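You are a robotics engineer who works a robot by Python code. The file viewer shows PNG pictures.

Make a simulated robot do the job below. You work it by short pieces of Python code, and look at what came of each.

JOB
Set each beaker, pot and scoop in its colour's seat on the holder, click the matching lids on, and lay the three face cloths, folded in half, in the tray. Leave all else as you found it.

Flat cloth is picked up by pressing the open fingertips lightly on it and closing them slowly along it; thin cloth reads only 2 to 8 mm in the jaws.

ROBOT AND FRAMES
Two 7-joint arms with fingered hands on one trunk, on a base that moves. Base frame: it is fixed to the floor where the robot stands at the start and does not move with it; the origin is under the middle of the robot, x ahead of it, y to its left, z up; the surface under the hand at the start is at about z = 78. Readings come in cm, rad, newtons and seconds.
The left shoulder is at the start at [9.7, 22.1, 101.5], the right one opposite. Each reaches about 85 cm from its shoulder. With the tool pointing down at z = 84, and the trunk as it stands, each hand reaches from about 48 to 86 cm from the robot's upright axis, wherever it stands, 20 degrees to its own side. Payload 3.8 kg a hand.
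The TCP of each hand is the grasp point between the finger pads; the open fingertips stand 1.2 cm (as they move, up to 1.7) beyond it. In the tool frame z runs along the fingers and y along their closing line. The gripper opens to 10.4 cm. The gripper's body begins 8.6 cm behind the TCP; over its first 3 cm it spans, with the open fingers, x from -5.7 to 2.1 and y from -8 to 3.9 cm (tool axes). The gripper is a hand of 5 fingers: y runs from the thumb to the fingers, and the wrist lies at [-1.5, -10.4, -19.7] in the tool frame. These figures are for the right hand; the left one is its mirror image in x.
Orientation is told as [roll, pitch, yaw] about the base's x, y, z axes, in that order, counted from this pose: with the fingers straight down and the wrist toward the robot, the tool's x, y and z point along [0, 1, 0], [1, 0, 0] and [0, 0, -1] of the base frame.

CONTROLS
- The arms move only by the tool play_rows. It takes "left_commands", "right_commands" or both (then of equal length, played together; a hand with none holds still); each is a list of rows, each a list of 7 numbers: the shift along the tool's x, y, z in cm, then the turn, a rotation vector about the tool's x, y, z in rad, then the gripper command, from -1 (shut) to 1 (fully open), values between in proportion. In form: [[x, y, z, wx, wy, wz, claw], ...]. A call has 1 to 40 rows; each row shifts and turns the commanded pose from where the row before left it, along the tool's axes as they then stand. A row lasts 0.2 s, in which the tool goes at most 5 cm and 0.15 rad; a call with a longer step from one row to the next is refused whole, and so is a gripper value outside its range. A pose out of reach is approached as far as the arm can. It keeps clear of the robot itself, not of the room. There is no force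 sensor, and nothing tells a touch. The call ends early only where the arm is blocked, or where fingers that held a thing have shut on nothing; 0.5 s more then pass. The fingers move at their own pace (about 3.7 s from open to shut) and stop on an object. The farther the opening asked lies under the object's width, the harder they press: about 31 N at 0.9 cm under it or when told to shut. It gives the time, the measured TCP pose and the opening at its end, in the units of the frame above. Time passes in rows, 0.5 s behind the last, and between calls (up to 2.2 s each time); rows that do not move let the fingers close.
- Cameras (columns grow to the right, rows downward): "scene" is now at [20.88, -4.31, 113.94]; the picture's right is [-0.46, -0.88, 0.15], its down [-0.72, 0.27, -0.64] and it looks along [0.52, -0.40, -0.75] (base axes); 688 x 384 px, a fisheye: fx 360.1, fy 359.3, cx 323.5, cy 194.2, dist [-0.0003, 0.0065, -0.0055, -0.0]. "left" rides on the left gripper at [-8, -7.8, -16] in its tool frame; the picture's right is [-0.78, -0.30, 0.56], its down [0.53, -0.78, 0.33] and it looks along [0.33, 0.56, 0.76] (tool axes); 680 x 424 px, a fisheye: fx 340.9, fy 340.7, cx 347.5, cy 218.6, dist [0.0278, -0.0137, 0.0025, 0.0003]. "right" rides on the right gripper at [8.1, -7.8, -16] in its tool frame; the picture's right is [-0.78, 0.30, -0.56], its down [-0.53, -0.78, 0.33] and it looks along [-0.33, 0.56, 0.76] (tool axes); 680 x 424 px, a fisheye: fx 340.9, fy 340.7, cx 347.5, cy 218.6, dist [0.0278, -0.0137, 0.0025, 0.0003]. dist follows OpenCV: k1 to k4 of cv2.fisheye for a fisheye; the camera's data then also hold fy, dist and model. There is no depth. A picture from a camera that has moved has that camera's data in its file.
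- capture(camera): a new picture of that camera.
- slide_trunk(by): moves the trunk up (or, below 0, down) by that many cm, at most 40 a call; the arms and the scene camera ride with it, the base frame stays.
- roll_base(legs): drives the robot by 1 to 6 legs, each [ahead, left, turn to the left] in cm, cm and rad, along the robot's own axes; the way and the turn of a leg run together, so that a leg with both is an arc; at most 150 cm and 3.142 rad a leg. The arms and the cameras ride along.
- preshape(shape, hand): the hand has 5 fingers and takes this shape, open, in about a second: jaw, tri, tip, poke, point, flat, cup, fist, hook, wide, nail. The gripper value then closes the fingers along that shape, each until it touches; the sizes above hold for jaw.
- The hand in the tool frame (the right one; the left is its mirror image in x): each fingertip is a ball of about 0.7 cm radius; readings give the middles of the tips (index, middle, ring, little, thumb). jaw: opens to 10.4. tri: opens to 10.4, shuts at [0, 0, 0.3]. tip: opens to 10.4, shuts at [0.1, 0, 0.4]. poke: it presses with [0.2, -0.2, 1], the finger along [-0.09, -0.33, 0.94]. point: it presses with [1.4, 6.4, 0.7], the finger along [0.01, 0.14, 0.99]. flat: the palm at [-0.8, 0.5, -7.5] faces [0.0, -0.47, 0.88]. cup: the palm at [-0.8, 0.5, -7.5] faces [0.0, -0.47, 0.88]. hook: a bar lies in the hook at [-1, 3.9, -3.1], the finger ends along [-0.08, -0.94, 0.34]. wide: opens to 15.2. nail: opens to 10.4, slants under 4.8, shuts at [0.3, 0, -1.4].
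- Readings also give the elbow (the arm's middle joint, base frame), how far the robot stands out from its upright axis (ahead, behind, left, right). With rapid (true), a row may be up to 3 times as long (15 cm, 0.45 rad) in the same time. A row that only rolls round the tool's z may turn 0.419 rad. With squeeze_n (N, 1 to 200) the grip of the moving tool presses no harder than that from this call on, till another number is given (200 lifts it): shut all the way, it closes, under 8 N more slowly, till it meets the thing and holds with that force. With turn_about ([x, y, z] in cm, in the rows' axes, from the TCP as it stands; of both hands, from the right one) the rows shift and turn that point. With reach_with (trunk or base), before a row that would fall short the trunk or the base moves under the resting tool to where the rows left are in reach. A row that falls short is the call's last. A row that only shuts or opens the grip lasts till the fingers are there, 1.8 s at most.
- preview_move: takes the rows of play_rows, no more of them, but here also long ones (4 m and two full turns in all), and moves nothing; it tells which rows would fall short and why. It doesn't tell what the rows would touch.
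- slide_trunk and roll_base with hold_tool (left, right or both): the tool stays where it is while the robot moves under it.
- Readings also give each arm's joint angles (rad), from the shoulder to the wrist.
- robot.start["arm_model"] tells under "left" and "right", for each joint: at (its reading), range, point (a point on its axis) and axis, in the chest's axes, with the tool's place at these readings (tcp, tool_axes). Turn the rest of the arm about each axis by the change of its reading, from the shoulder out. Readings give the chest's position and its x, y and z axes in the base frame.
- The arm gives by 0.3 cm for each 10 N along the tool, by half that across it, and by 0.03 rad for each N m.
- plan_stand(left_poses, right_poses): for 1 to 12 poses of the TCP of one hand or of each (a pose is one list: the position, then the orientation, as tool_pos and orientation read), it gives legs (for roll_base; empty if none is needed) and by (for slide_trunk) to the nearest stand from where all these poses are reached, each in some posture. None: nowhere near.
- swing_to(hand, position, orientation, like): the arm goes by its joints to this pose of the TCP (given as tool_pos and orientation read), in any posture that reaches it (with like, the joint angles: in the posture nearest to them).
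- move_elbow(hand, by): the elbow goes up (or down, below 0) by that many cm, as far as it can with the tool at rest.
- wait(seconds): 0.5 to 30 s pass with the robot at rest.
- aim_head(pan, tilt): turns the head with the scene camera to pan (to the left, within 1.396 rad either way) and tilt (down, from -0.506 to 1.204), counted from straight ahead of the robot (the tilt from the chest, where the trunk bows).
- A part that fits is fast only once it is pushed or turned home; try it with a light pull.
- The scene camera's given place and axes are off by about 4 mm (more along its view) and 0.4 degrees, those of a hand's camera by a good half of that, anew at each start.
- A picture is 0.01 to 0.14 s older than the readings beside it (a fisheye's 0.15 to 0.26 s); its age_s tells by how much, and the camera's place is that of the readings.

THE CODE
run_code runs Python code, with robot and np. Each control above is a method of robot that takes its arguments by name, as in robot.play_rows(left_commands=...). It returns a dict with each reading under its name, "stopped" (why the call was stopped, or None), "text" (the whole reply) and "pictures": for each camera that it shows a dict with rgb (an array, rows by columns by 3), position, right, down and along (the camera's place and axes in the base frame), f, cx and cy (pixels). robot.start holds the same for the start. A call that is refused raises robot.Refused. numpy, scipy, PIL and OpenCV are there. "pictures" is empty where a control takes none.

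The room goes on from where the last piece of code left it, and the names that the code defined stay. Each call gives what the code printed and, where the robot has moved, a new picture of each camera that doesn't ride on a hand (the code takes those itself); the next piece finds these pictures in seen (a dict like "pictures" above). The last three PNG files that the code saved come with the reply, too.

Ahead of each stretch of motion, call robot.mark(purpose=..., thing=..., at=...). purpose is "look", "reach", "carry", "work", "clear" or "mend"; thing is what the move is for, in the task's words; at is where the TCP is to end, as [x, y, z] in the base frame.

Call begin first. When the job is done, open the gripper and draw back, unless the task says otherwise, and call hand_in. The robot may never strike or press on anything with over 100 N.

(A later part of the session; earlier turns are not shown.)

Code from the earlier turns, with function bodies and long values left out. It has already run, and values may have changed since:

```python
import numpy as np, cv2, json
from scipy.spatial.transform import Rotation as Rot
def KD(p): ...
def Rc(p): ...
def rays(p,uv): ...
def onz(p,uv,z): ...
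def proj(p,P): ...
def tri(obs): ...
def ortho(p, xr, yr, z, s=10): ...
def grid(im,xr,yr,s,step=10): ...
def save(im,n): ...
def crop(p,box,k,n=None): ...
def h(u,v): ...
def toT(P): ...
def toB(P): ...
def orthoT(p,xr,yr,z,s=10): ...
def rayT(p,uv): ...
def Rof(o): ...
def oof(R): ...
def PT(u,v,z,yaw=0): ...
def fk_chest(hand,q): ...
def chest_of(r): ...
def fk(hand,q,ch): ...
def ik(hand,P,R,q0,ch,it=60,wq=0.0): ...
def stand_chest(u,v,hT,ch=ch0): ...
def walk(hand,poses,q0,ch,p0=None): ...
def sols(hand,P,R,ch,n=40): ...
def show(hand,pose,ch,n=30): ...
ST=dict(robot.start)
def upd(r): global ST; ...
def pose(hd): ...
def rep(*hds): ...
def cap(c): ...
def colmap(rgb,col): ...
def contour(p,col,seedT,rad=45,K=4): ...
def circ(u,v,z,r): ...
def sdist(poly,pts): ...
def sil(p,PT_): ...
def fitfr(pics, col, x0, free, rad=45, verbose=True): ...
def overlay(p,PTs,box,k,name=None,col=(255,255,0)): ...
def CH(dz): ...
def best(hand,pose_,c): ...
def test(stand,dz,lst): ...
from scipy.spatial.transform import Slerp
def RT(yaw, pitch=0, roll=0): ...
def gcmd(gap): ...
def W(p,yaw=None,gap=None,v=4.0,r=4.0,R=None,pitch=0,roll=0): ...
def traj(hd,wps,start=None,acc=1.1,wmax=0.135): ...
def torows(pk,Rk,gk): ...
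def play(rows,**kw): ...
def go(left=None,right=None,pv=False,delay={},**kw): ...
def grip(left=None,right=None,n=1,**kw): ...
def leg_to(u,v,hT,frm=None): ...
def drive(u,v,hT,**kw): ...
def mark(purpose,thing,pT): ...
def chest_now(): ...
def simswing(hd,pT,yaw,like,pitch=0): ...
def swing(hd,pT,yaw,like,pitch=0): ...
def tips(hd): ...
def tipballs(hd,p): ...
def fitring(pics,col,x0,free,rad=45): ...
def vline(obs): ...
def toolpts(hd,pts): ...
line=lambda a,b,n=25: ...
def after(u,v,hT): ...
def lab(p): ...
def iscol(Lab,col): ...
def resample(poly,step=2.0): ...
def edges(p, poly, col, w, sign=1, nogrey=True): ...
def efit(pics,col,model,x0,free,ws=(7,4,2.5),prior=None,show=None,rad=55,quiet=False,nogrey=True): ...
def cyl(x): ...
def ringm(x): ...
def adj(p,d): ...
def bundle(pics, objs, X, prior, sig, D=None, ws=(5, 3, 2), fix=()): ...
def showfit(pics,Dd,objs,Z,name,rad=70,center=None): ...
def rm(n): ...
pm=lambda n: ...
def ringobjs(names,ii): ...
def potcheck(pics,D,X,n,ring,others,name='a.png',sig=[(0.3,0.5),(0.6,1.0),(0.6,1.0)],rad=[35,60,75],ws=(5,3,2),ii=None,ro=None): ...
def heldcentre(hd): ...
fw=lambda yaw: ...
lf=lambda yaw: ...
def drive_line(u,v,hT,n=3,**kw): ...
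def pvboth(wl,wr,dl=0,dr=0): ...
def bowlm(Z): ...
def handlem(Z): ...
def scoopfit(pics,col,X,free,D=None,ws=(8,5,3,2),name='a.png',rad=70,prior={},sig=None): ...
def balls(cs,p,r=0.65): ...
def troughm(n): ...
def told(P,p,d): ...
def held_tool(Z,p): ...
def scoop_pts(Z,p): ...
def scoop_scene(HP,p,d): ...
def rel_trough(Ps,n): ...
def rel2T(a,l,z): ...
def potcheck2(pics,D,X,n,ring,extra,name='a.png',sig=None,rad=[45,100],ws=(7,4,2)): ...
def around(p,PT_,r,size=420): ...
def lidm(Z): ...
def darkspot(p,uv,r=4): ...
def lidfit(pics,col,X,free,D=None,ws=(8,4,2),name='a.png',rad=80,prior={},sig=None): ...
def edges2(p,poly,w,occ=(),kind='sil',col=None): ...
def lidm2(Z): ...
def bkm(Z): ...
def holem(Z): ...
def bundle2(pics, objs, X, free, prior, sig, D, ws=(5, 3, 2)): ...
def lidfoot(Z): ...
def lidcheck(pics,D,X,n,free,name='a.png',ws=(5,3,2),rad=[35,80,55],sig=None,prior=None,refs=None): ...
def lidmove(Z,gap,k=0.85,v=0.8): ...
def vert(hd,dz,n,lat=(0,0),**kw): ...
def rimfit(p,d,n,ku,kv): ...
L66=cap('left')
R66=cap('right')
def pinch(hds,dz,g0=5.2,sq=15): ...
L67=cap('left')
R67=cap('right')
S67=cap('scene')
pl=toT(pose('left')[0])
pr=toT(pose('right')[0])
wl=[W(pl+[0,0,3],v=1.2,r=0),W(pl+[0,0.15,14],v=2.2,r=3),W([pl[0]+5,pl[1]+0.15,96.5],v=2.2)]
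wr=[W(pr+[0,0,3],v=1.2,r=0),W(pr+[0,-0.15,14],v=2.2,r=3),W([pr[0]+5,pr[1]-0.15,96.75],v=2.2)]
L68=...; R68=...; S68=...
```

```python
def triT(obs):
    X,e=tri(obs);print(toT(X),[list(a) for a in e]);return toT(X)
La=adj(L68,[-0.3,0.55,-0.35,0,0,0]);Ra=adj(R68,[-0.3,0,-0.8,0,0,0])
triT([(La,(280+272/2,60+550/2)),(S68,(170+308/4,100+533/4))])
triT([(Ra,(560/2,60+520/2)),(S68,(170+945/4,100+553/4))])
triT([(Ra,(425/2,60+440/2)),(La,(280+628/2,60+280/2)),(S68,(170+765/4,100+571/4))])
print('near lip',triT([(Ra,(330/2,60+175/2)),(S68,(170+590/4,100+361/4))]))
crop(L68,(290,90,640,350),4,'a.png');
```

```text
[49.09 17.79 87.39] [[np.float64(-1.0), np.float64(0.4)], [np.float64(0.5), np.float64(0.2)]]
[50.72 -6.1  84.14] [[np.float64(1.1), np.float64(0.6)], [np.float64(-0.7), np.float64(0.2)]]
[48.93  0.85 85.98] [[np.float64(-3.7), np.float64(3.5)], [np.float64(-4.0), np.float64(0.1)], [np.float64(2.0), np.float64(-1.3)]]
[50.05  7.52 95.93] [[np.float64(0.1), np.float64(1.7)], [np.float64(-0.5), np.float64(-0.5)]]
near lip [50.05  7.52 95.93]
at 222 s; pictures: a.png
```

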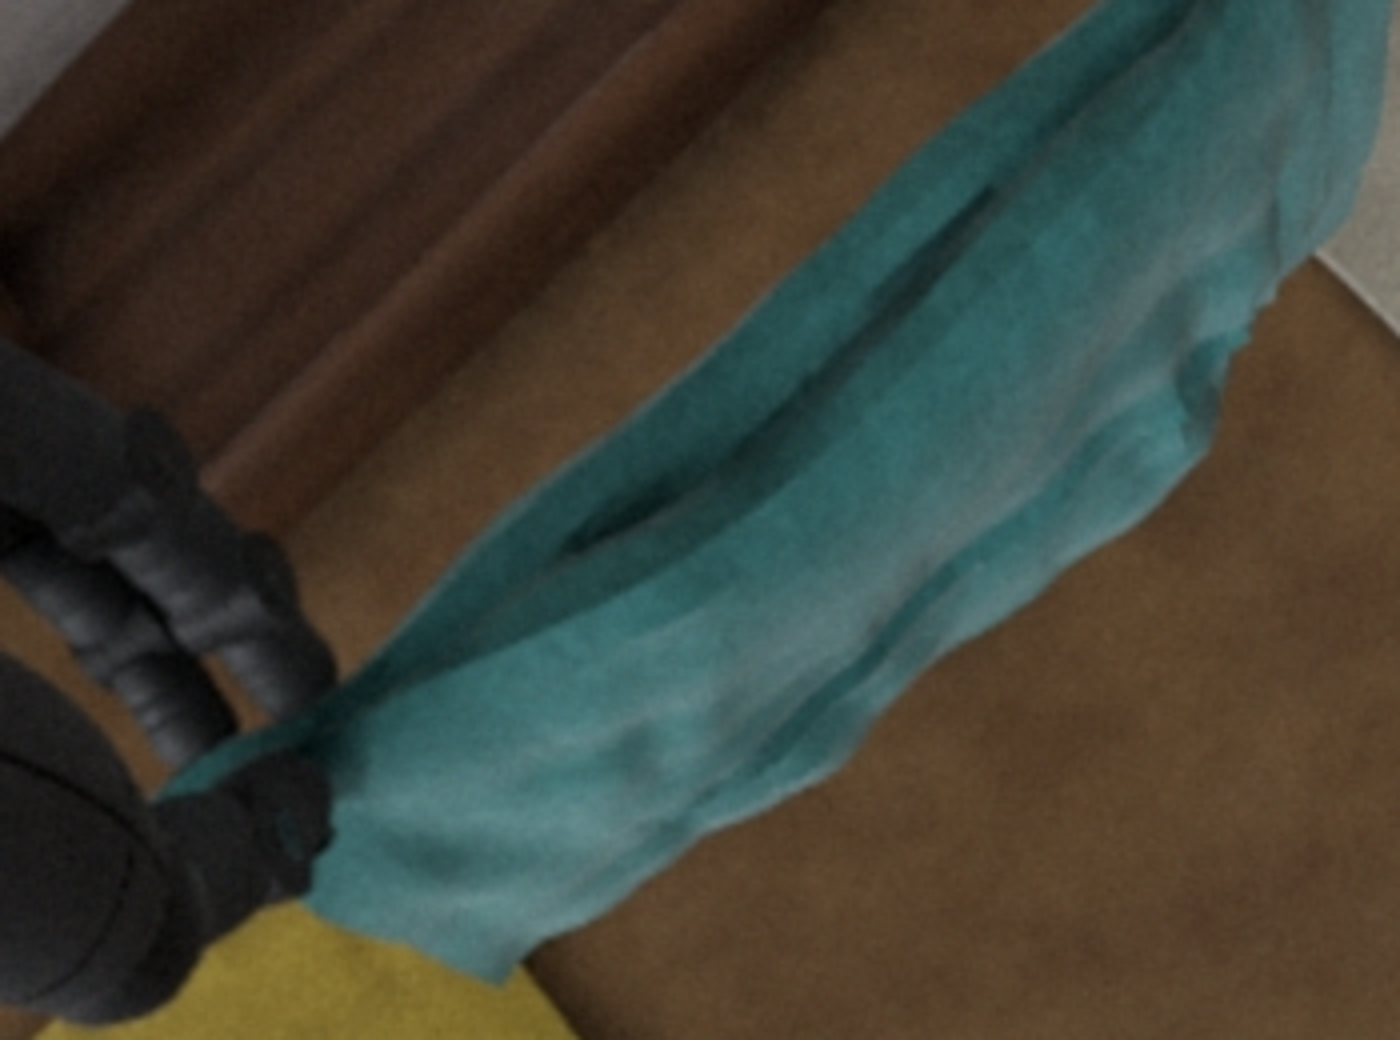

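```python
def pair(U,dz,pitch,V=None,yaw=0.15,**kw):
    # U: table depth of the pinch line; dz: height of the fingertips over the bare table; V: shift of both hands
    V=VC+(U-79)*0.036 if V is None else V
    return (W((U-0.25,V+HALF[0],79.65+dz),-yaw+0.036,pitch=pitch,**kw),W((U+0.25,V+HALF[1],79.8+dz),yaw+0.036,pitch=pitch,**kw))
def both(*ps,pv=True,**kw):
    wl=[p[0] for p in ps];wr=[p[1] for p in ps]
    a=traj('left',wl);b=traj('right',wr)
    if len(a[2])!=len(b[2]):
        n=max(len(a[2]),len(b[2]))
        def rs(t):
            k=np.linspace(0,len(t[2]),n+1);s=np.arange(len(t[2])+1)
            return np.array([np.interp(k,s,t[0][:,i]) for i in range(3)]).T,Slerp(s,Rot.from_matrix(t[1]))(k).as_matrix(),[t[2][min(len(t[2])-1,int(np.ceil(x))-1)] for x in k[1:]]
        a,b=rs(a),rs(b)
    rows={'left':torows(*a),'right':torows(*b)}
    t=robot.preview_move(left_commands=rows['left'][:40],right_commands=rows['right'][:40])['text']
    if 'every row' not in t: print(t);return False
    play(rows,**kw);rep();return True
VC=7.9;HALF=(15.99-6.05,-4.37-6.05)
mark('carry','teal face cloth',(75.4,17.7,81.9))
if both(pair(79,15.6,0.35,v=3.2,r=4),pair(84.6,14.0,0.42,v=1.8,r=1.5),pair(84.6,11.2,0.42,v=1.5)):
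    L69=cap('left');R69=cap('right');S69=cap('scene')
    save(np.hstack([crop(L69,(280,60,680,424),2),crop(R69,(0,60,400,424),2)]),'a.png');crop(S69,(210,50,440,210),5,'b.png')
```

```text
t 225.5 base T [5.45 6.21] 0.013 chest z 117.0 out [83.0, 38.0, 35.0, 34.0]
left T [84.43 17.75 90.87] rpy -0.002 -0.415 -0.119 gap 0.66 elbow [ 37.39  34.63 109.3 ] q [ 1.42  0.3  -1.41  0.83  0.62 -0.54  0.83]
right T [84.84 -2.26 91.31] rpy 0.002 -0.419 0.184 gap 1.12 elbow [ 36.34 -16.61 103.32] q [ 1.14  0.09 -0.56  0.8   0.3  -0.66  0.26]
at 226 s; pictures: scene, a.png, b.png
```

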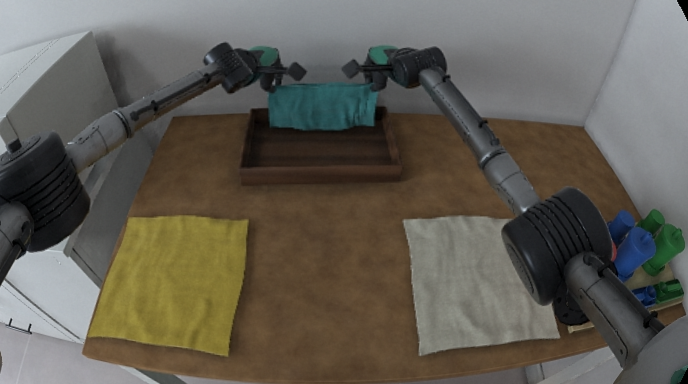

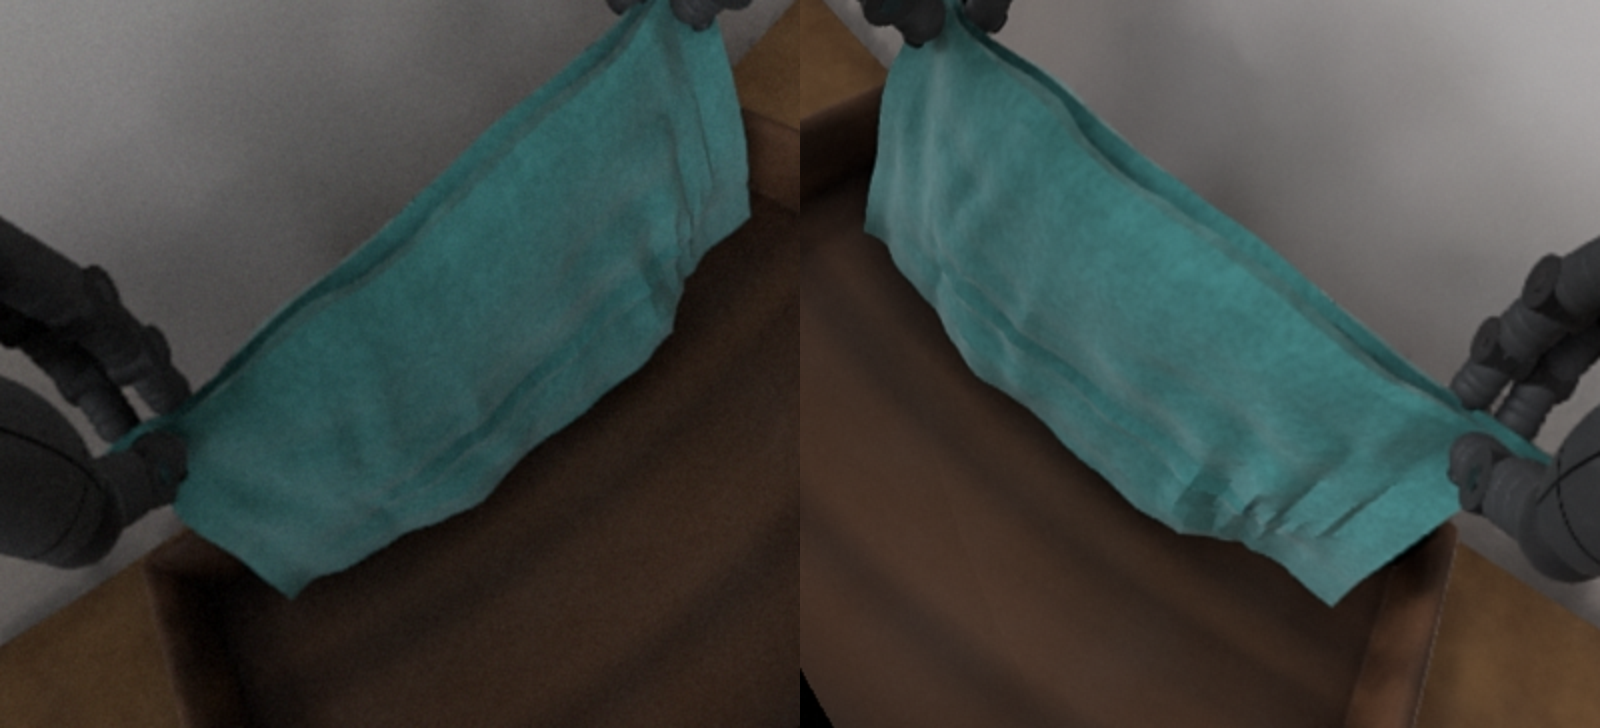

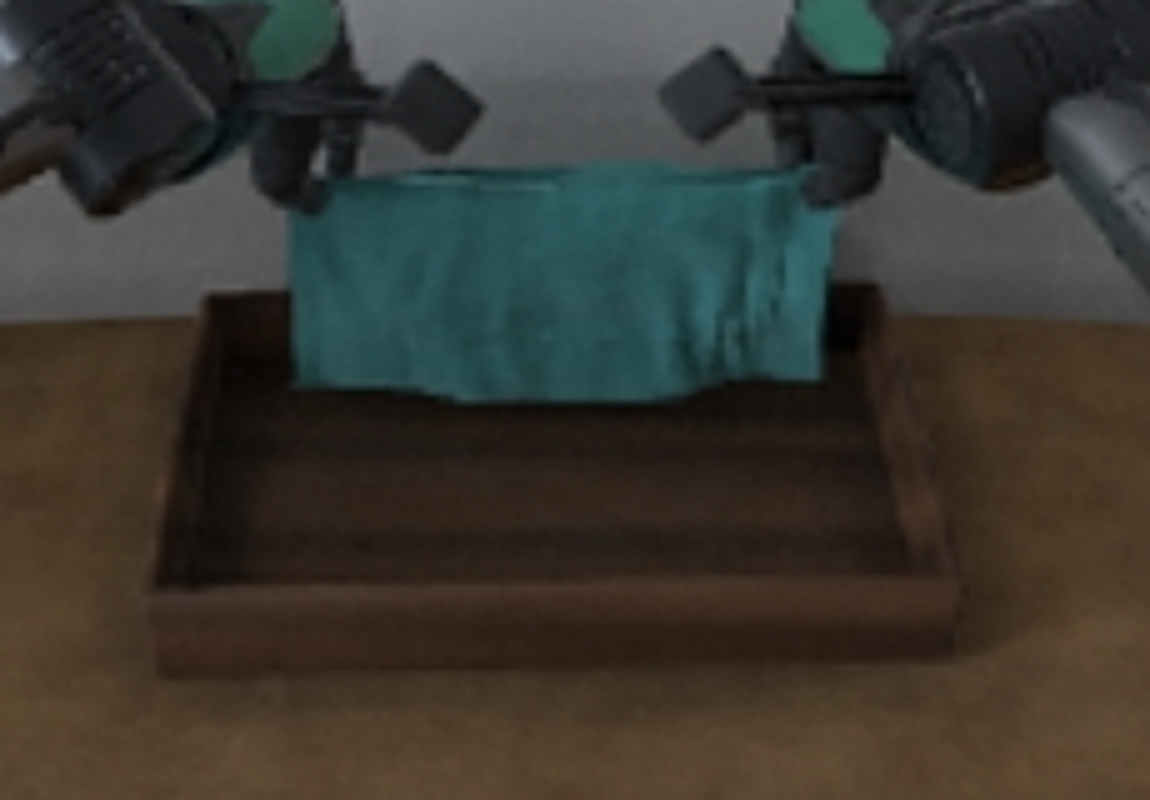

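```python
print(VC, HALF)
rep('left','right')
```

```text
7.9 (9.940000000000001, -10.42)
t 225.5 base T [5.45 6.21] 0.013 chest z 117.0 out [83.0, 38.0, 35.0, 34.0]
left T [84.43 17.75 90.87] rpy -0.002 -0.415 -0.119 gap 0.66 elbow [ 37.39  34.63 109.3 ] q [ 1.42  0.3  -1.41  0.83  0.62 -0.54  0.83]
right T [84.84 -2.26 91.31] rpy 0.002 -0.419 0.184 gap 1.12 elbow [ 36.34 -16.61 103.32] q [ 1.14  0.09 -0.56  0.8   0.3  -0.66  0.26]
at 226 s; pictures: none, as the robot has not moved
```

```python
p=cap('scene');save(crop(p,(0,0,688,384),2),'s.png')
pl=cap('left');pr=cap('right')
save(np.hstack([pl['rgb'],pr['rgb']]),'h.png')
```

```text
at 227 s; pictures: s.png, h.png
```

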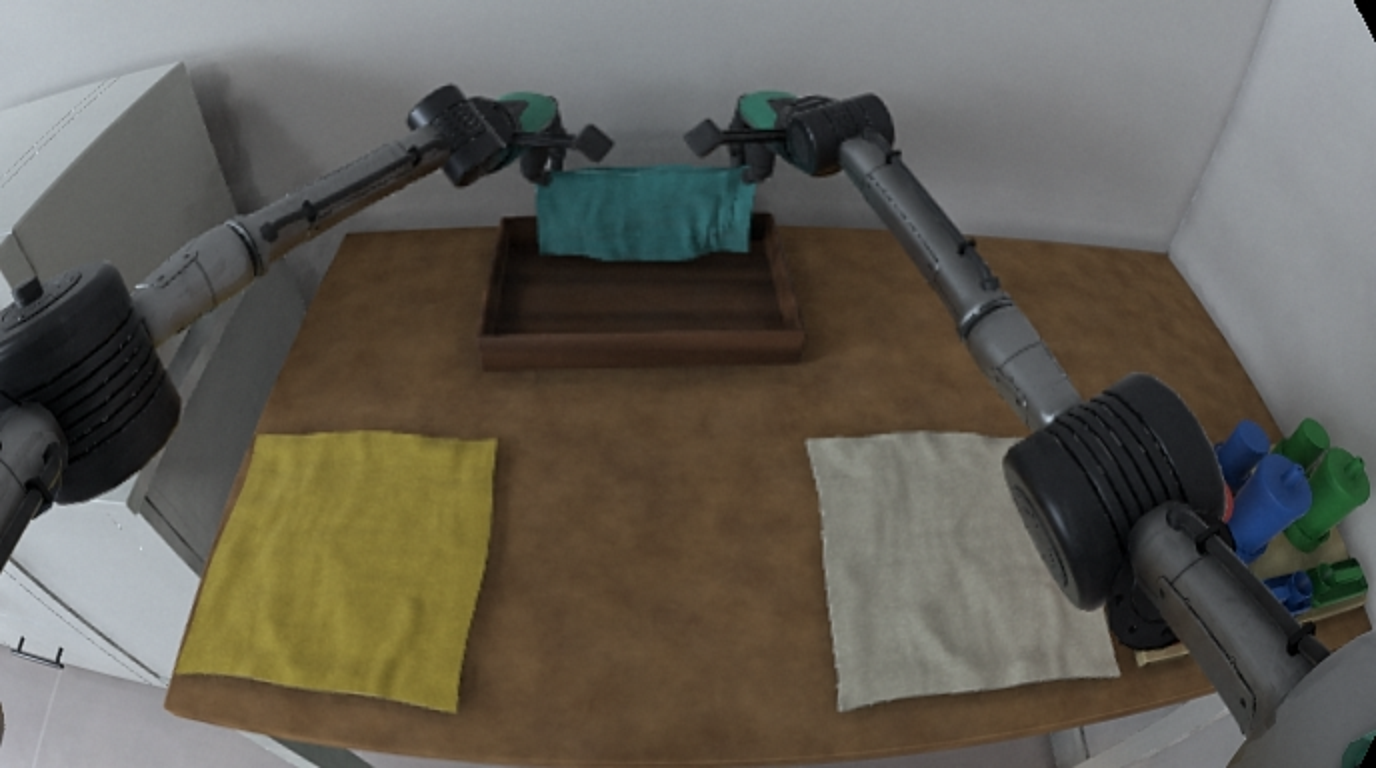

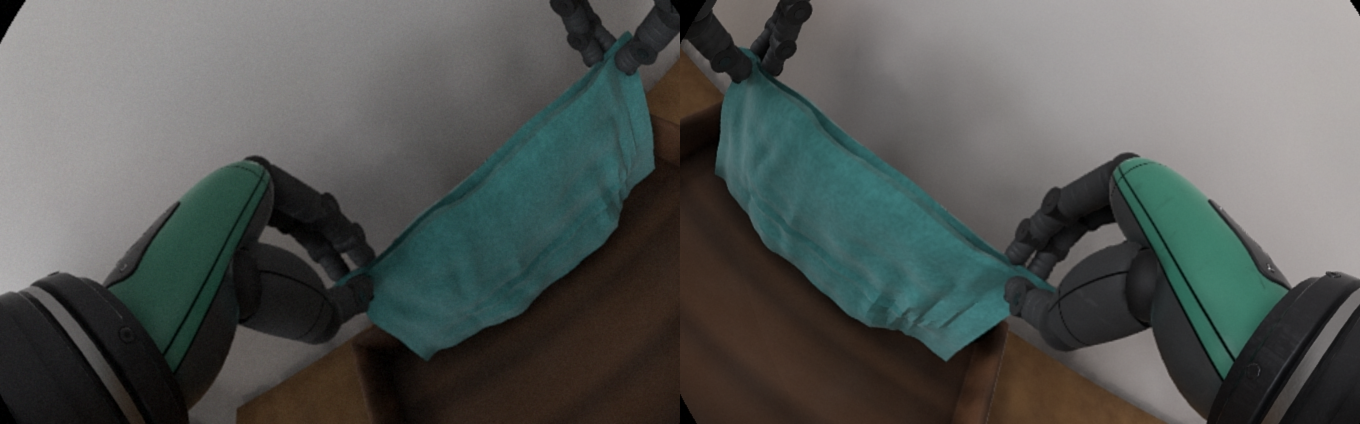

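```python
mark('carry','teal face cloth',(75.4,7.8,81.7))
both(pair(84.6,9.7,0.42,v=1.0),pair(81.5,8.7,0.36,v=1.2),pair(78.5,5.6,0.26,v=1.2))
p=cap('scene');save(crop(p,(200,40,460,200),5),'s.png')
pl=cap('left');pr=cap('right')
save(np.hstack([pl['rgb'],pr['rgb']]),'h.png')
```

```text
t 228.8 base T [5.45 6.21] 0.013 chest z 116.98 out [78.0, 38.0, 39.0, 34.0]
left T [78.25 17.72 85.28] rpy -0.004 -0.262 -0.113 gap 0.63 elbow [ 35.85  38.13 107.71] q [ 1.35  0.43 -1.45  1.09  0.63 -0.69  0.9 ]
right T [78.78 -2.56 85.31] rpy 0.005 -0.266 0.180 gap 1.09 elbow [ 33.46 -18.69  98.79] q [ 0.95  0.16 -0.57  1.05  0.28 -0.85  0.31]
at 229 s; pictures: scene, s.png, h.png
```

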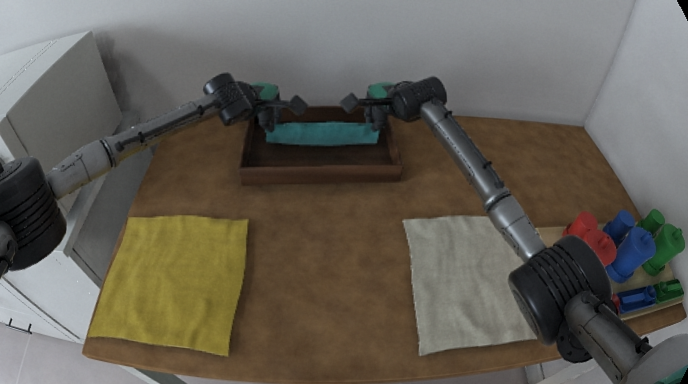

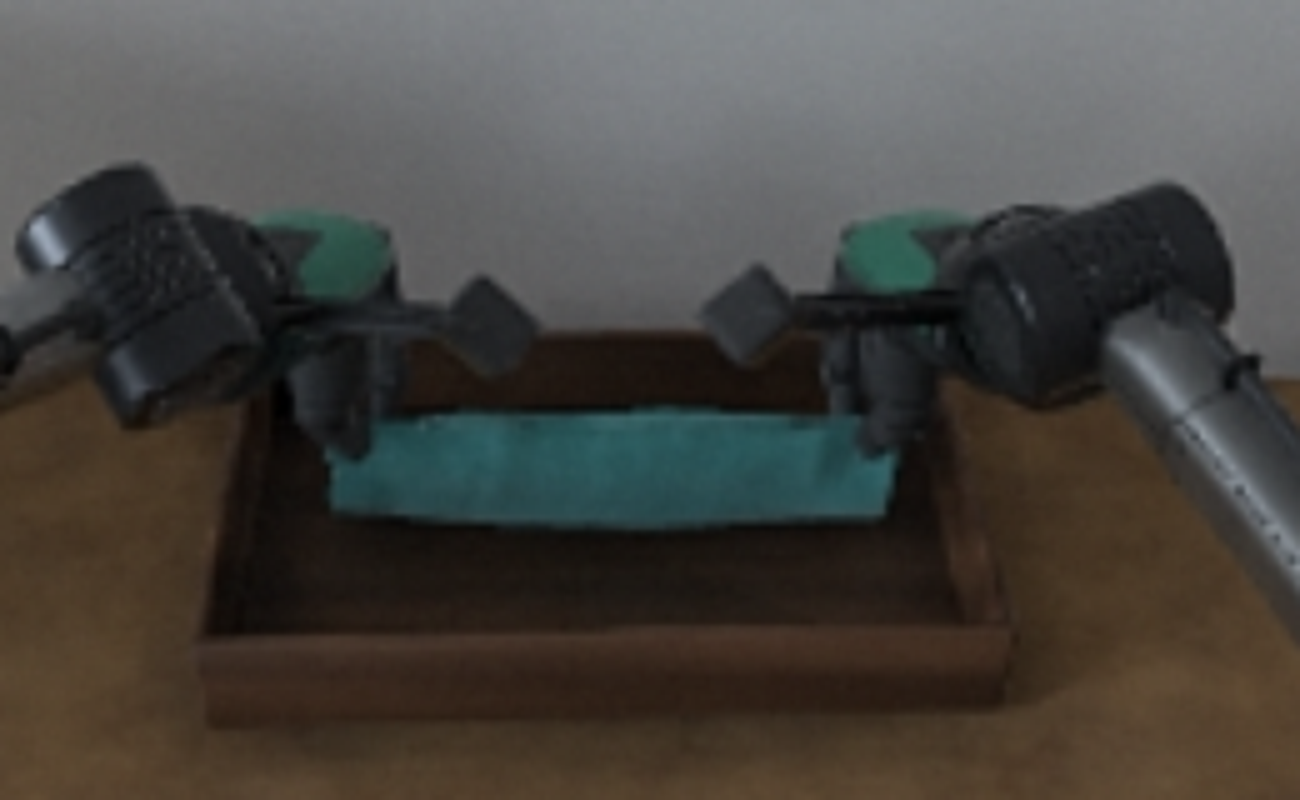

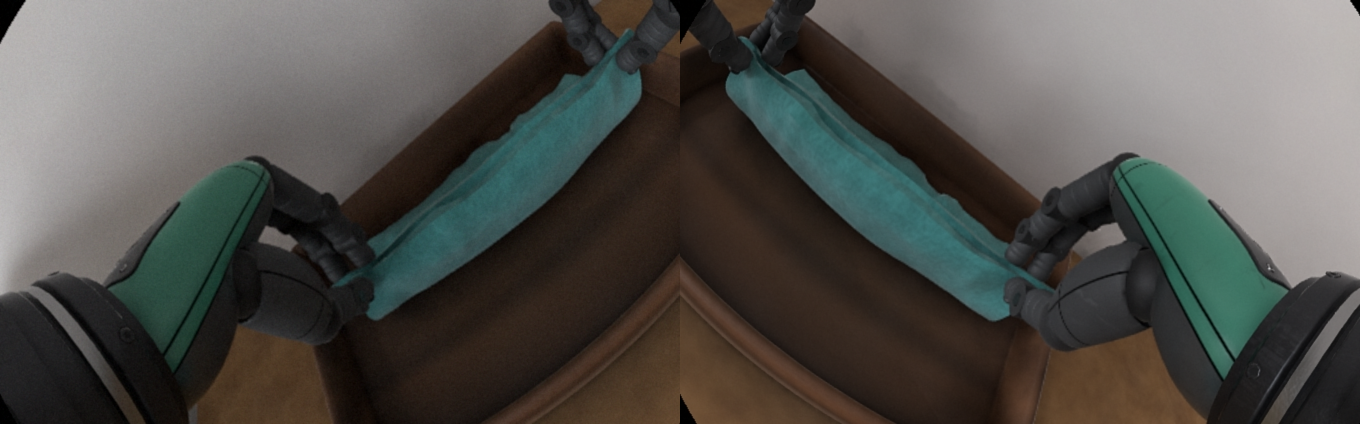

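```python
for uv in [(200+600/5,40+527/5),(200+335/5,40+512/5),(200+885/5,40+517/5)]:
    print([toT(onz(p,uv,z)).round(1) for z in (79,80)])
print('far edge L cam',[toT(onz(pl,uv,79.6)).round(1) for uv in [(565,74),(512,122),(480,145),(420,205),(372,242)]])
print('far edge R cam',[toT(onz(pr,(uv[0]-680,uv[1]),80.0)).round(1) for uv in [(805,70),(880,142),(925,175),(955,200),(1005,242)]])
print('near L cam',[toT(onz(pl,uv,80.0)).round(1) for uv in [(375,320),(450,275),(550,200),(640,100)]])
print(tips('left'),tips('right'))
```

```text
[array([78.5,  7.8, 79. ]), array([77.4,  7.8, 80. ])]
[array([79.5, 19.5, 79. ]), array([78.4, 19.3, 80. ])]
[array([79.5, -4.7, 79. ]), array([78.3, -4.5, 80. ])]
far edge L cam [array([87.3, -4.9, 79.6]), array([86.8,  2.2, 79.6]), array([87.1,  5.6, 79.6]), array([85.9, 12.6, 79.6]), array([85.9, 17.6, 79.6])]
far edge R cam [array([85.8, 21. , 80. ]), array([85.5, 10.9, 80. ]), array([86.1,  6.4, 80. ]), array([86.1,  3.3, 80. ]), array([86.2, -2.1, 80. ])]
near L cam [array([78.9, 19.6, 80. ]), array([78.4, 13.5, 80. ]), array([78.3,  5.3, 80. ]), array([79.5, -5.6, 80. ])]
[[79.24 16.62 85.19]
 [79.52 18.58 85.14]
 [76.38 20.43 91.51]
 [76.43 21.67 91.91]
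 [77.51 17.59 84.86]] [[79.92 -1.48 85.28]
 [79.99 -3.14 85.38]
 [77.17 -5.46 91.56]
 [77.06 -6.65 91.99]
 [78.   -2.5  85.08]]
at 229 s; pictures: none, as the robot has not moved
```

```python
mark('carry','teal face cloth',(74.8,7.8,81.7))
both(pair(75.9,3.0,0.18,v=1.2),pair(74.8,2.0,0.15,v=0.8))
p=cap('scene');save(crop(p,(200,40,460,200),5),'s.png')
pl=cap('left');pr=cap('right')
save(np.hstack([pl['rgb'],pr['rgb']]),'h.png')
```

```text
t 230.5 base T [5.45 6.21] 0.013 chest z 116.99 out [74.0, 38.0, 40.0, 34.0]
left T [74.59 17.66 81.59] rpy 0.000 -0.155 -0.117 gap 0.59 elbow [ 35.15  39.12 106.91] q [ 1.33  0.47 -1.49  1.17  0.69 -0.76  0.91]
right T [75.09 -2.62 81.83] rpy 0.000 -0.152 0.187 gap 1.09 elbow [ 32.01 -19.37  97.19] q [ 0.88  0.18 -0.58  1.13  0.29 -0.96  0.31]
at 230 s; pictures: scene, s.png, h.png
```

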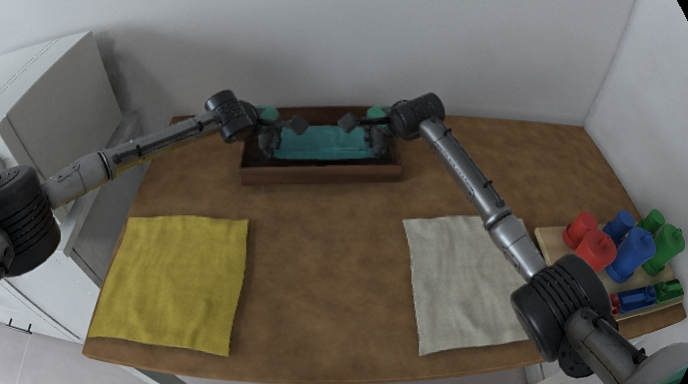

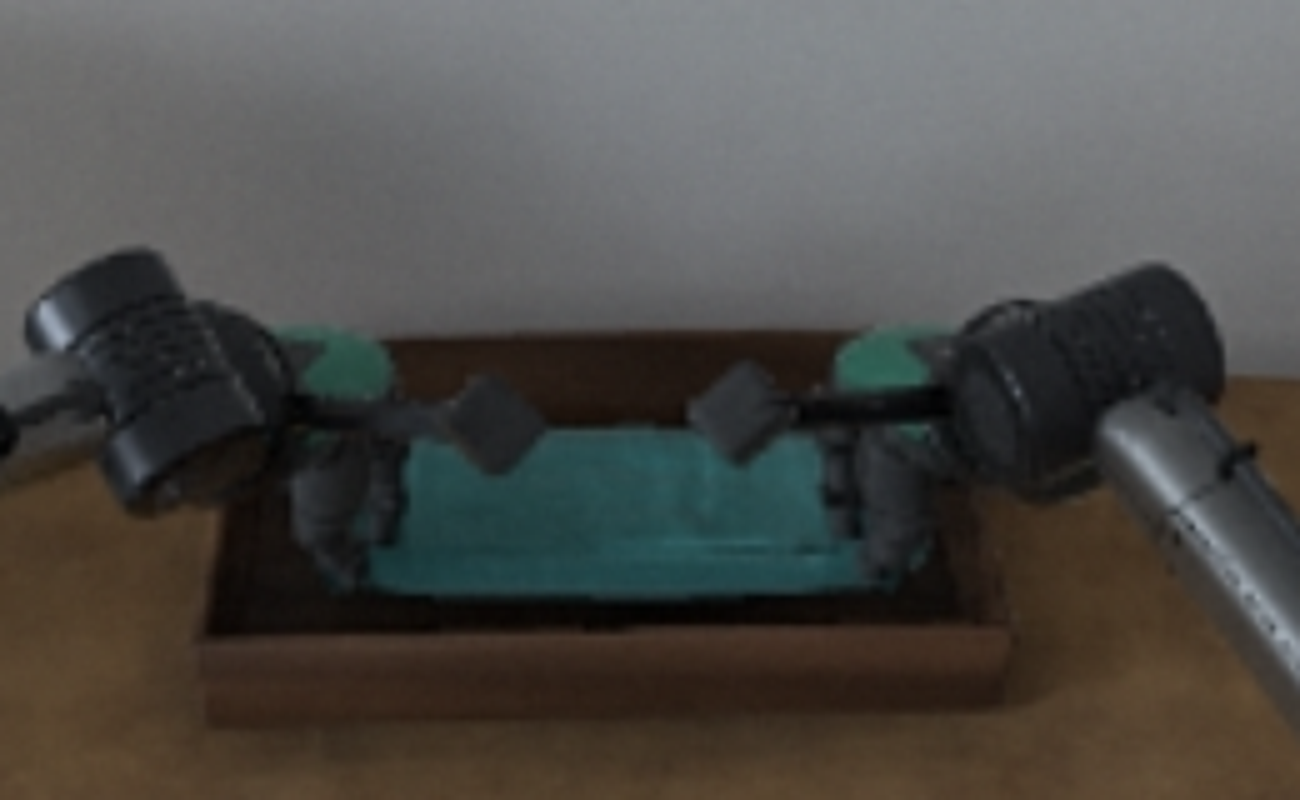

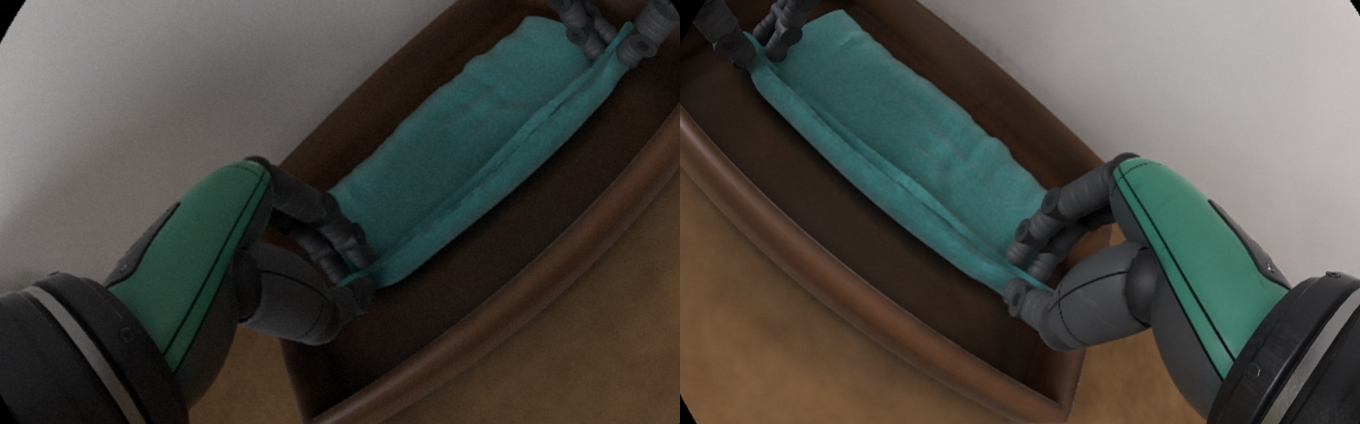

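```python
both(pair(73.9,1.7,0.15,v=0.6))
mark('clear','teal face cloth',(72.5,7.7,87))
grip(left=3.0,right=3.0)
rep()
both(pair(73.3,4.6,0.15,v=1.2,gap=3.0),pair(71.5,8.0,0.15,v=2,gap=3.0))
p=cap('scene');save(crop(p,(200,40,460,200),5),'s.png')
pl=cap('left');pr=cap('right')
save(np.hstack([pl['rgb'],pr['rgb']]),'h.png')
xr=(66,92);yr=(-11,27)
save(np.hstack([grid(orthoT(pl,xr,yr,79.3,18),xr,yr,18,5),grid(orthoT(pr,xr,yr,79.8,18),xr,yr,18,5)]),'o.png')
```

```text
t 231.4 base T [5.45 6.21] 0.013 chest z 116.99 out [74.0, 38.0, 40.0, 34.0]
left T [73.6  17.7  81.39] rpy 0.000 -0.146 -0.111 gap 0.59 elbow [ 34.83  39.77 106.79] q [ 1.32  0.49 -1.49  1.22  0.67 -0.78  0.93]
right T [74.09 -2.65 81.5 ] rpy -0.002 -0.154 0.187 gap 1.09 elbow [ 31.23 -19.85  96.49] q [ 0.85  0.2  -0.58  1.19  0.28 -0.97  0.33]
t 232.7 base T [5.45 6.21] 0.013 chest z 116.99 out [74.0, 38.0, 40.0, 34.0]
left T [73.6  18.17 81.18] rpy 0.007 -0.145 -0.108 gap 3.1 elbow [ 34.76  39.91 106.78] q [ 1.32  0.5  -1.49  1.22  0.67 -0.78  0.93]
right T [74.12 -3.11 81.29] rpy -0.007 -0.150 0.183 gap 3.14 elbow [ 31.19 -19.97  96.5 ] q [ 0.84  0.2  -0.58  1.19  0.28 -0.97  0.33]
t 234.3 base T [5.45 6.21] 0.013 chest z 117.02 out [72.0, 38.0, 43.0, 36.0]
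left T [71.21 17.61 87.64] rpy 0.000 -0.147 -0.108 gap 3.1 elbow [ 34.08  42.72 108.91] q [ 1.38  0.6  -1.44  1.45  0.7  -0.94  0.95]
right T [71.77 -2.81 87.76] rpy -0.005 -0.143 0.191 gap 3.14 elbow [ 31.14 -21.69  96.89] q [ 0.85  0.26 -0.57  1.42  0.32 -1.18  0.36]
at 234 s; pictures: scene, s.png, h.png, o.png
```

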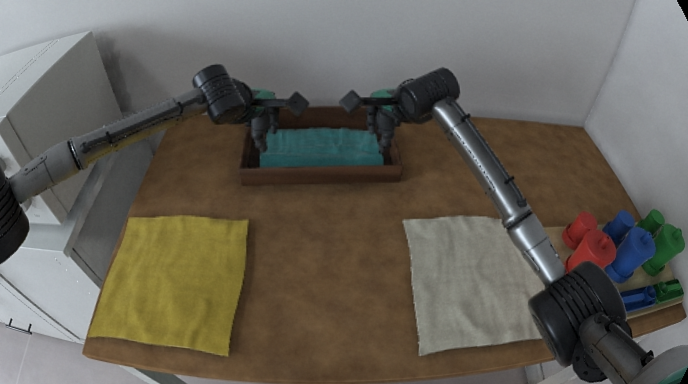

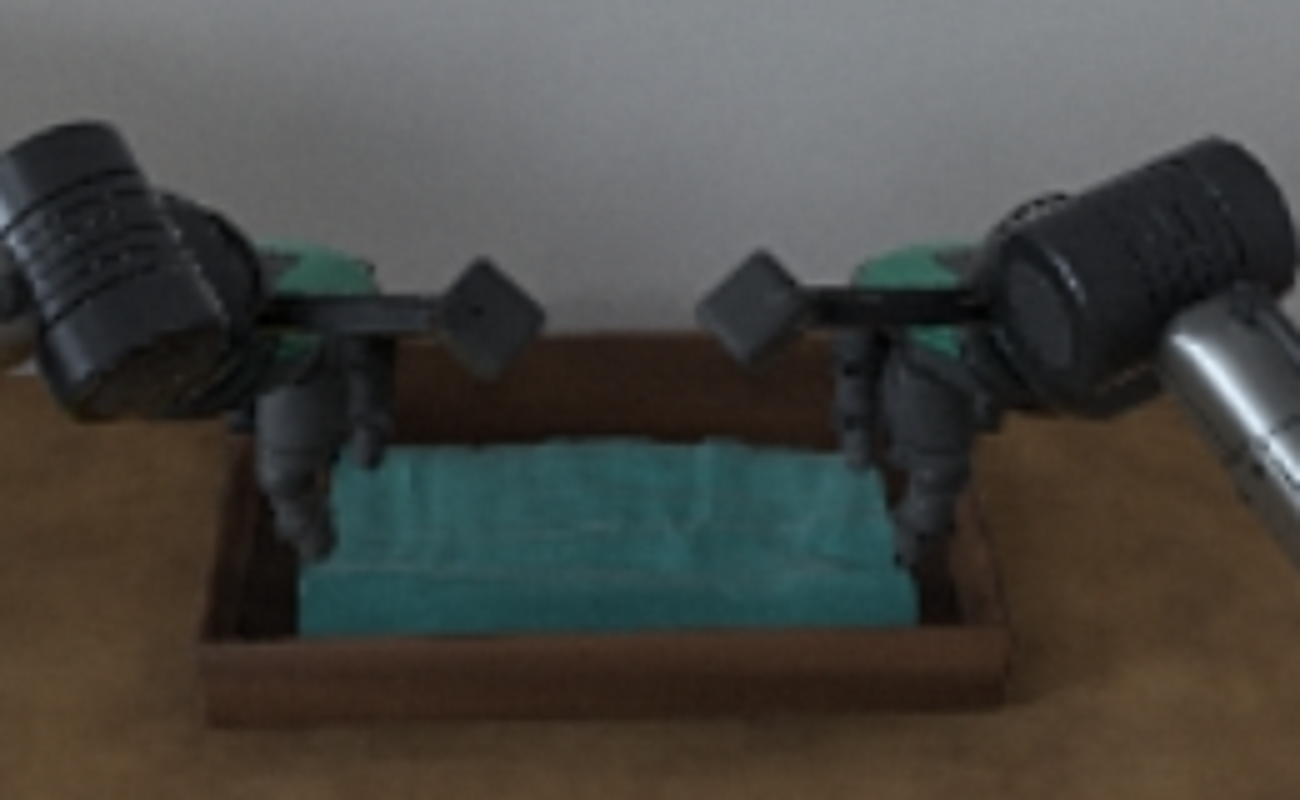

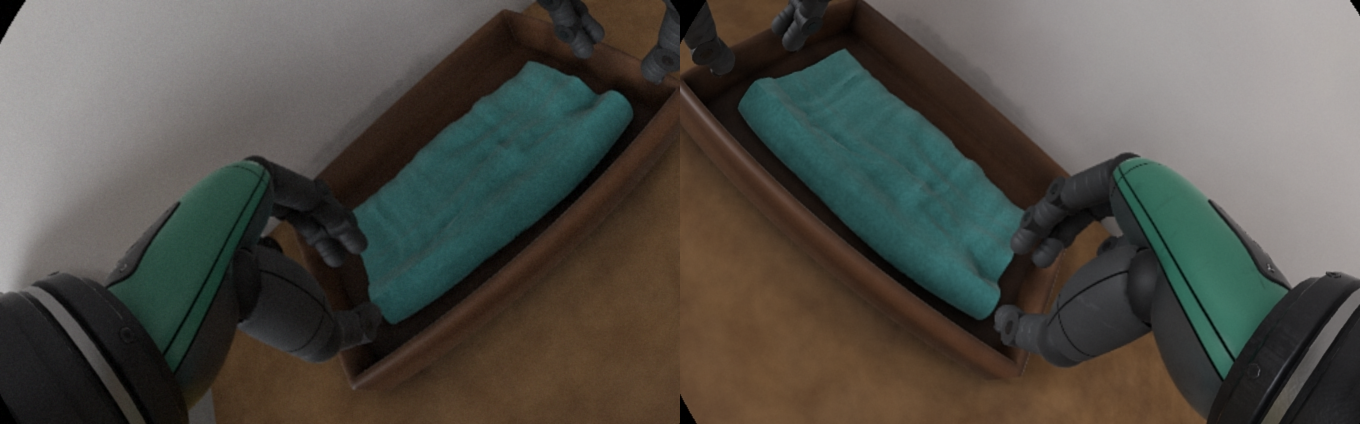

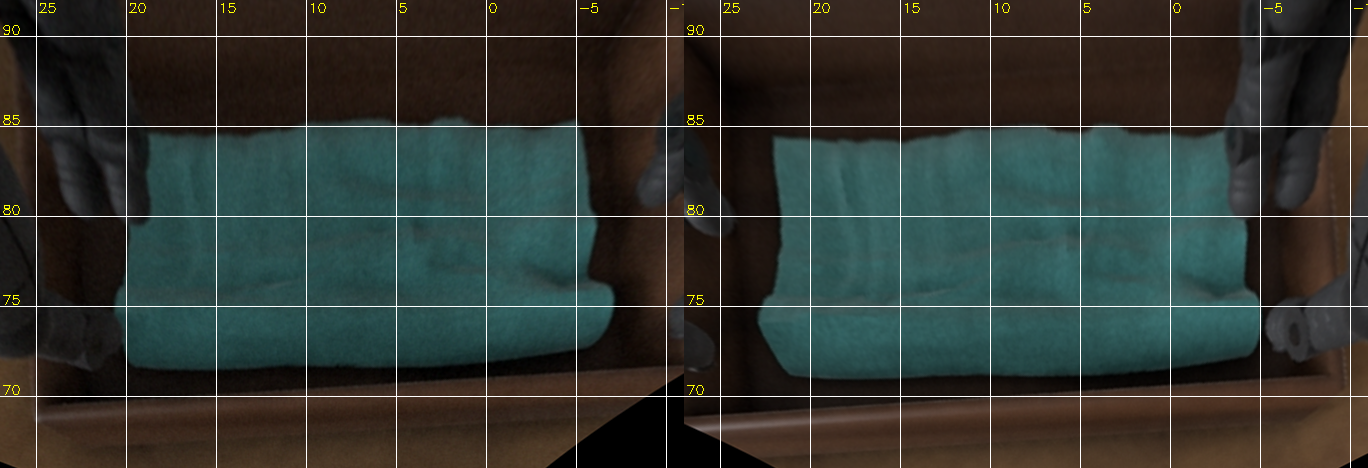

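```python
def enh(im):
    im=im.astype(float);return np.clip((im/ max(1,np.percentile(im,99.5)))**0.8*255,0,255).astype(np.uint8)
save(enh(crop(pl,(330,40,660,340),4)),'a.png');save(enh(crop(pr,(30,30,370,340),4)),'b.png')
```

```text
at 234 s; pictures: a.png, b.png
```

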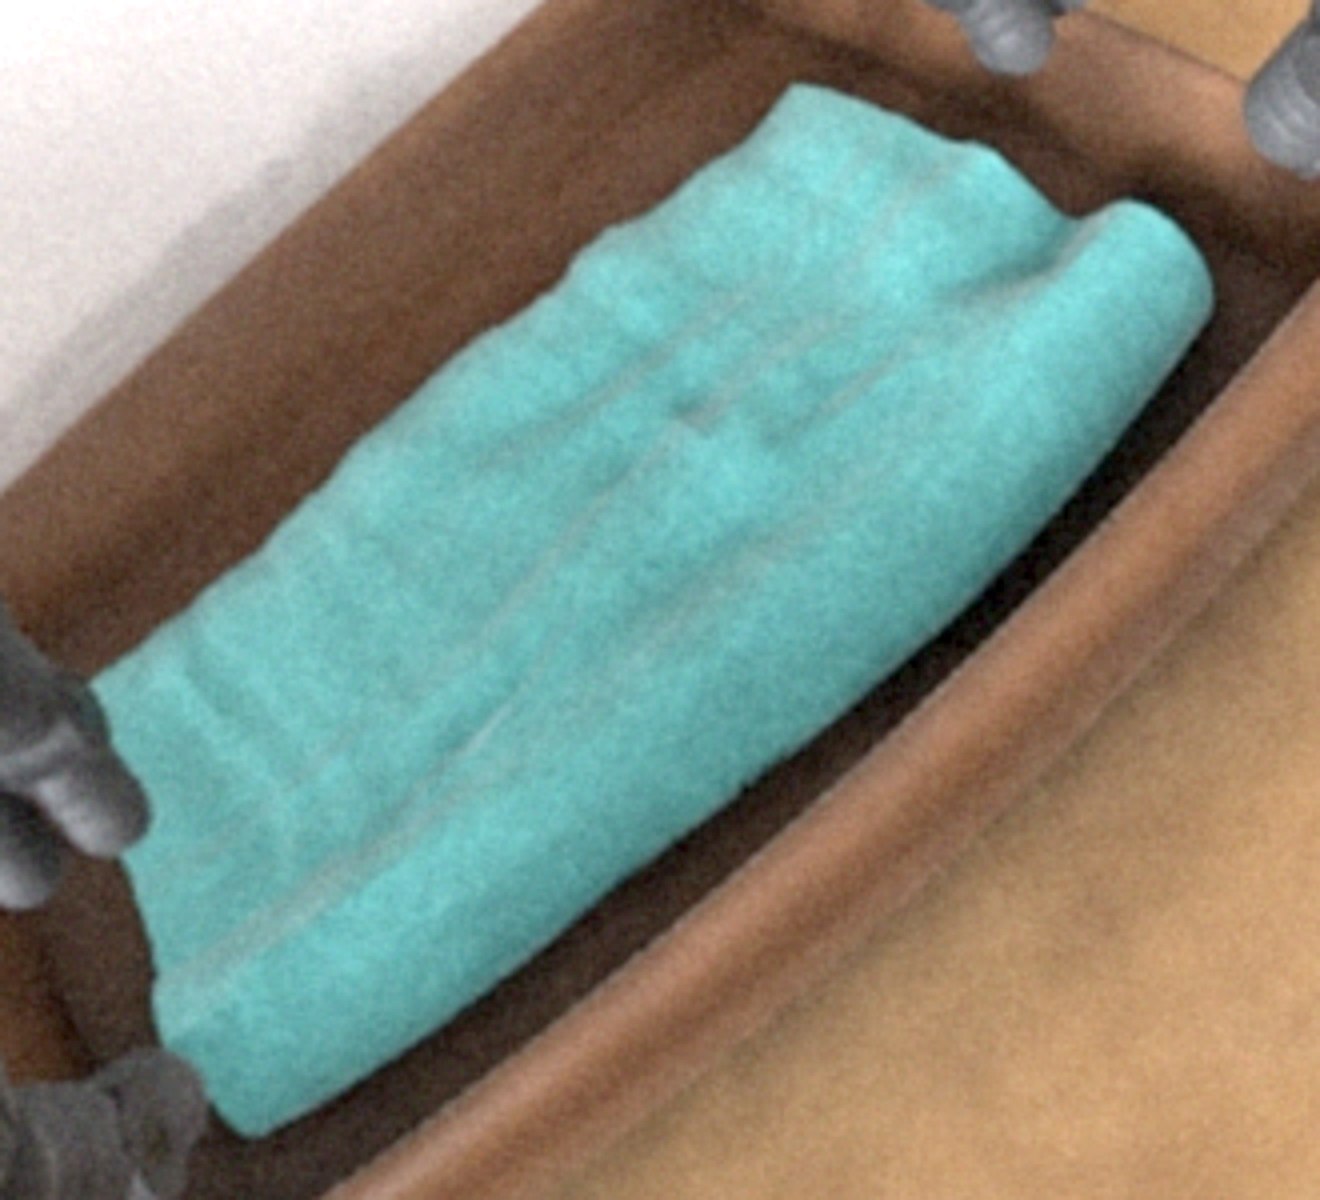

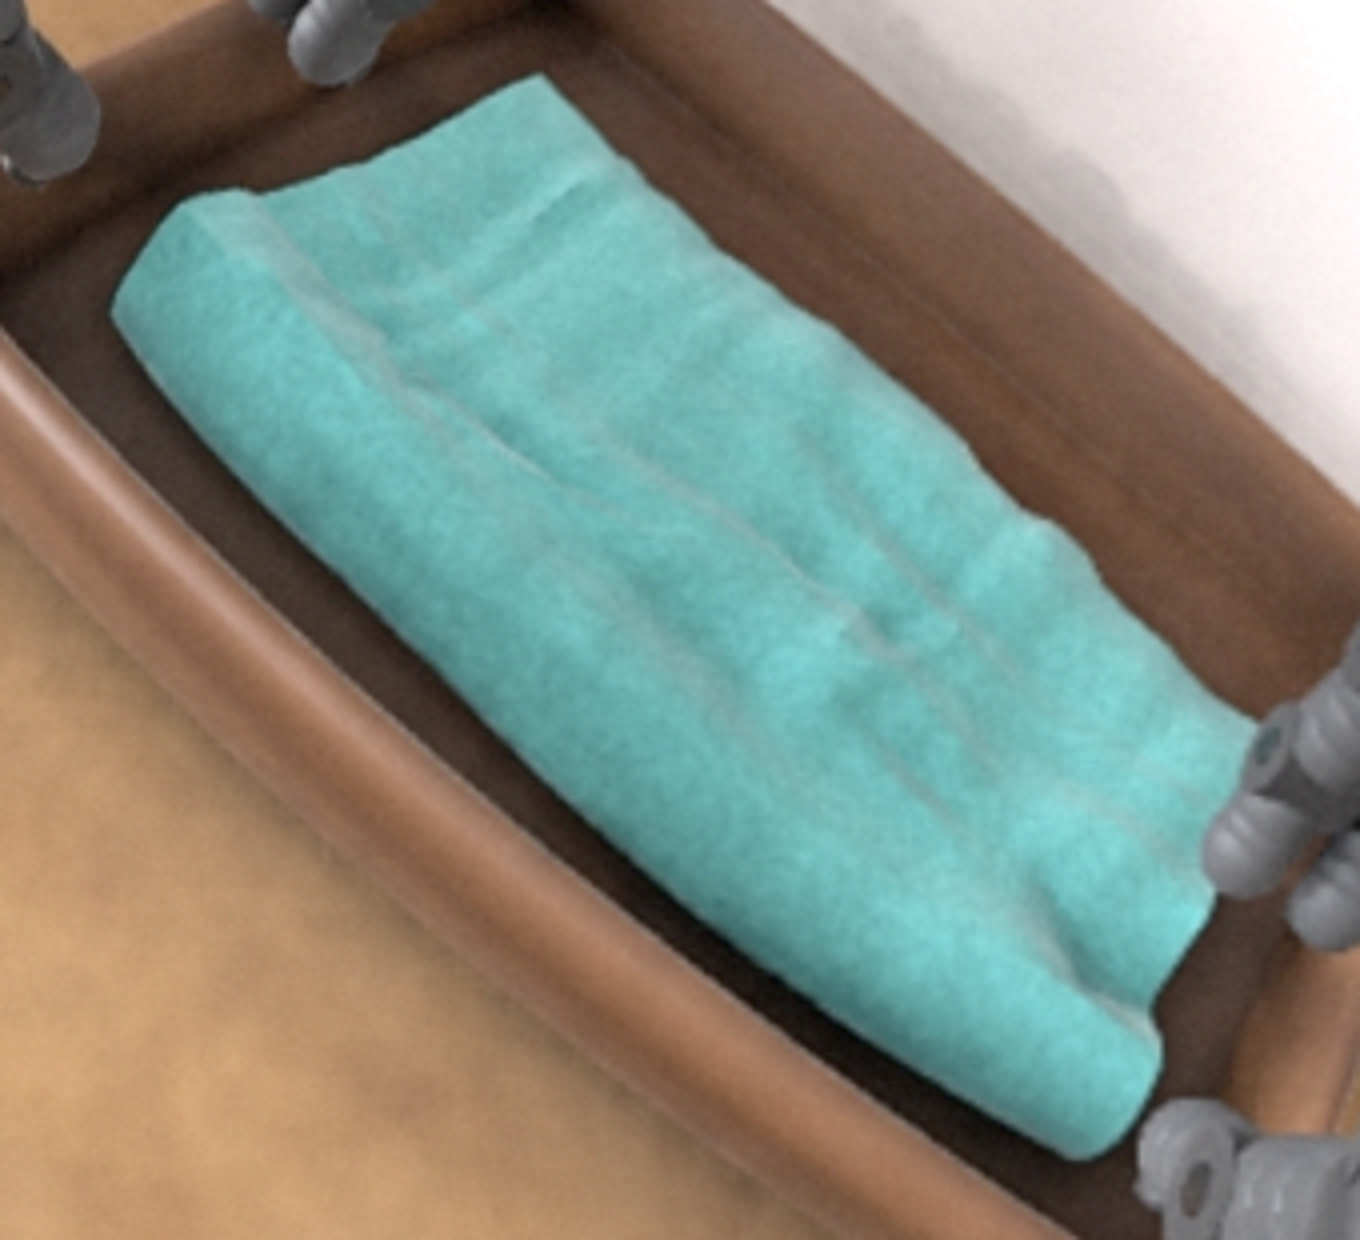

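```python
xr=(28,64);yr=(-42,50)
save(grid(orthoT(p,xr,yr,78.3,15),xr,yr,15,5),'o.png')
def pvp(wl,wr):
    rows={}
    for hd,w in (('left',wl),('right',wr)):
        if w: rows[hd]=torows(*traj(hd,w))
    n=max(map(len,rows.values()));rows={k+'_commands':(v+[[0,0,0,0,0,0,v[-1][6]]]*(n-len(v)))[:40] for k,v in rows.items()}
    t=robot.preview_move(**rows)['text'];print(n,t)
pvp([W((46.6,-10,85),-0.15,3.0),W((46.6,-10,79.8),-0.15,3.0),W((46.6,-1,80.2),-0.15,3.0)],[W((54,-28,93),0.15,3.0,pitch=0.15),W((54,-28,93.1),0.15,3.0,pitch=0.15,v=0.05),W((46.6,-21.5,79.85),0.15,3.0)])
pvp([W((46.4,43,85),-0.15,3.0),W((46.4,43,79.8),-0.15,3.0)],[W((46.4,22.6,85),0.15,3.0),W((46.4,22.6,79.8),0.15,3.0)])
```

```text
21 every row is in reach
left fingertips at the last pose, as now bent (base frame): [[42.9, -23.0, 79.8], [43.9, -21.5, 79.8], [42.4, -18.5, 85.8], [43.0, -17.5, 86.4], [39.6, -19.7, 79.8]]
right fingertips at the last pose, as now bent (base frame): [[35.1, -39.2, 79.4], [34.6, -40.9, 79.4], [31.3, -41.6, 85.4], [30.9, -42.7, 86.0], [30.5, -38.7, 79.5]]
14 every row is in reach
left fingertips at the last pose, as now bent (base frame): [[61.8, 16.7, 79.4], [62.8, 18.2, 79.4], [61.3, 21.2, 85.3], [61.9, 22.2, 85.9], [58.6, 20.0, 79.4]]
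right fingertips at the last pose, as now bent (base frame): [[54.0, 0.6, 79.5], [53.5, -1.1, 79.5], [50.2, -1.8, 85.5], [49.8, -2.9, 86.1], [49.5, 1.1, 79.6]]
at 234 s; pictures: scene, o.png
```

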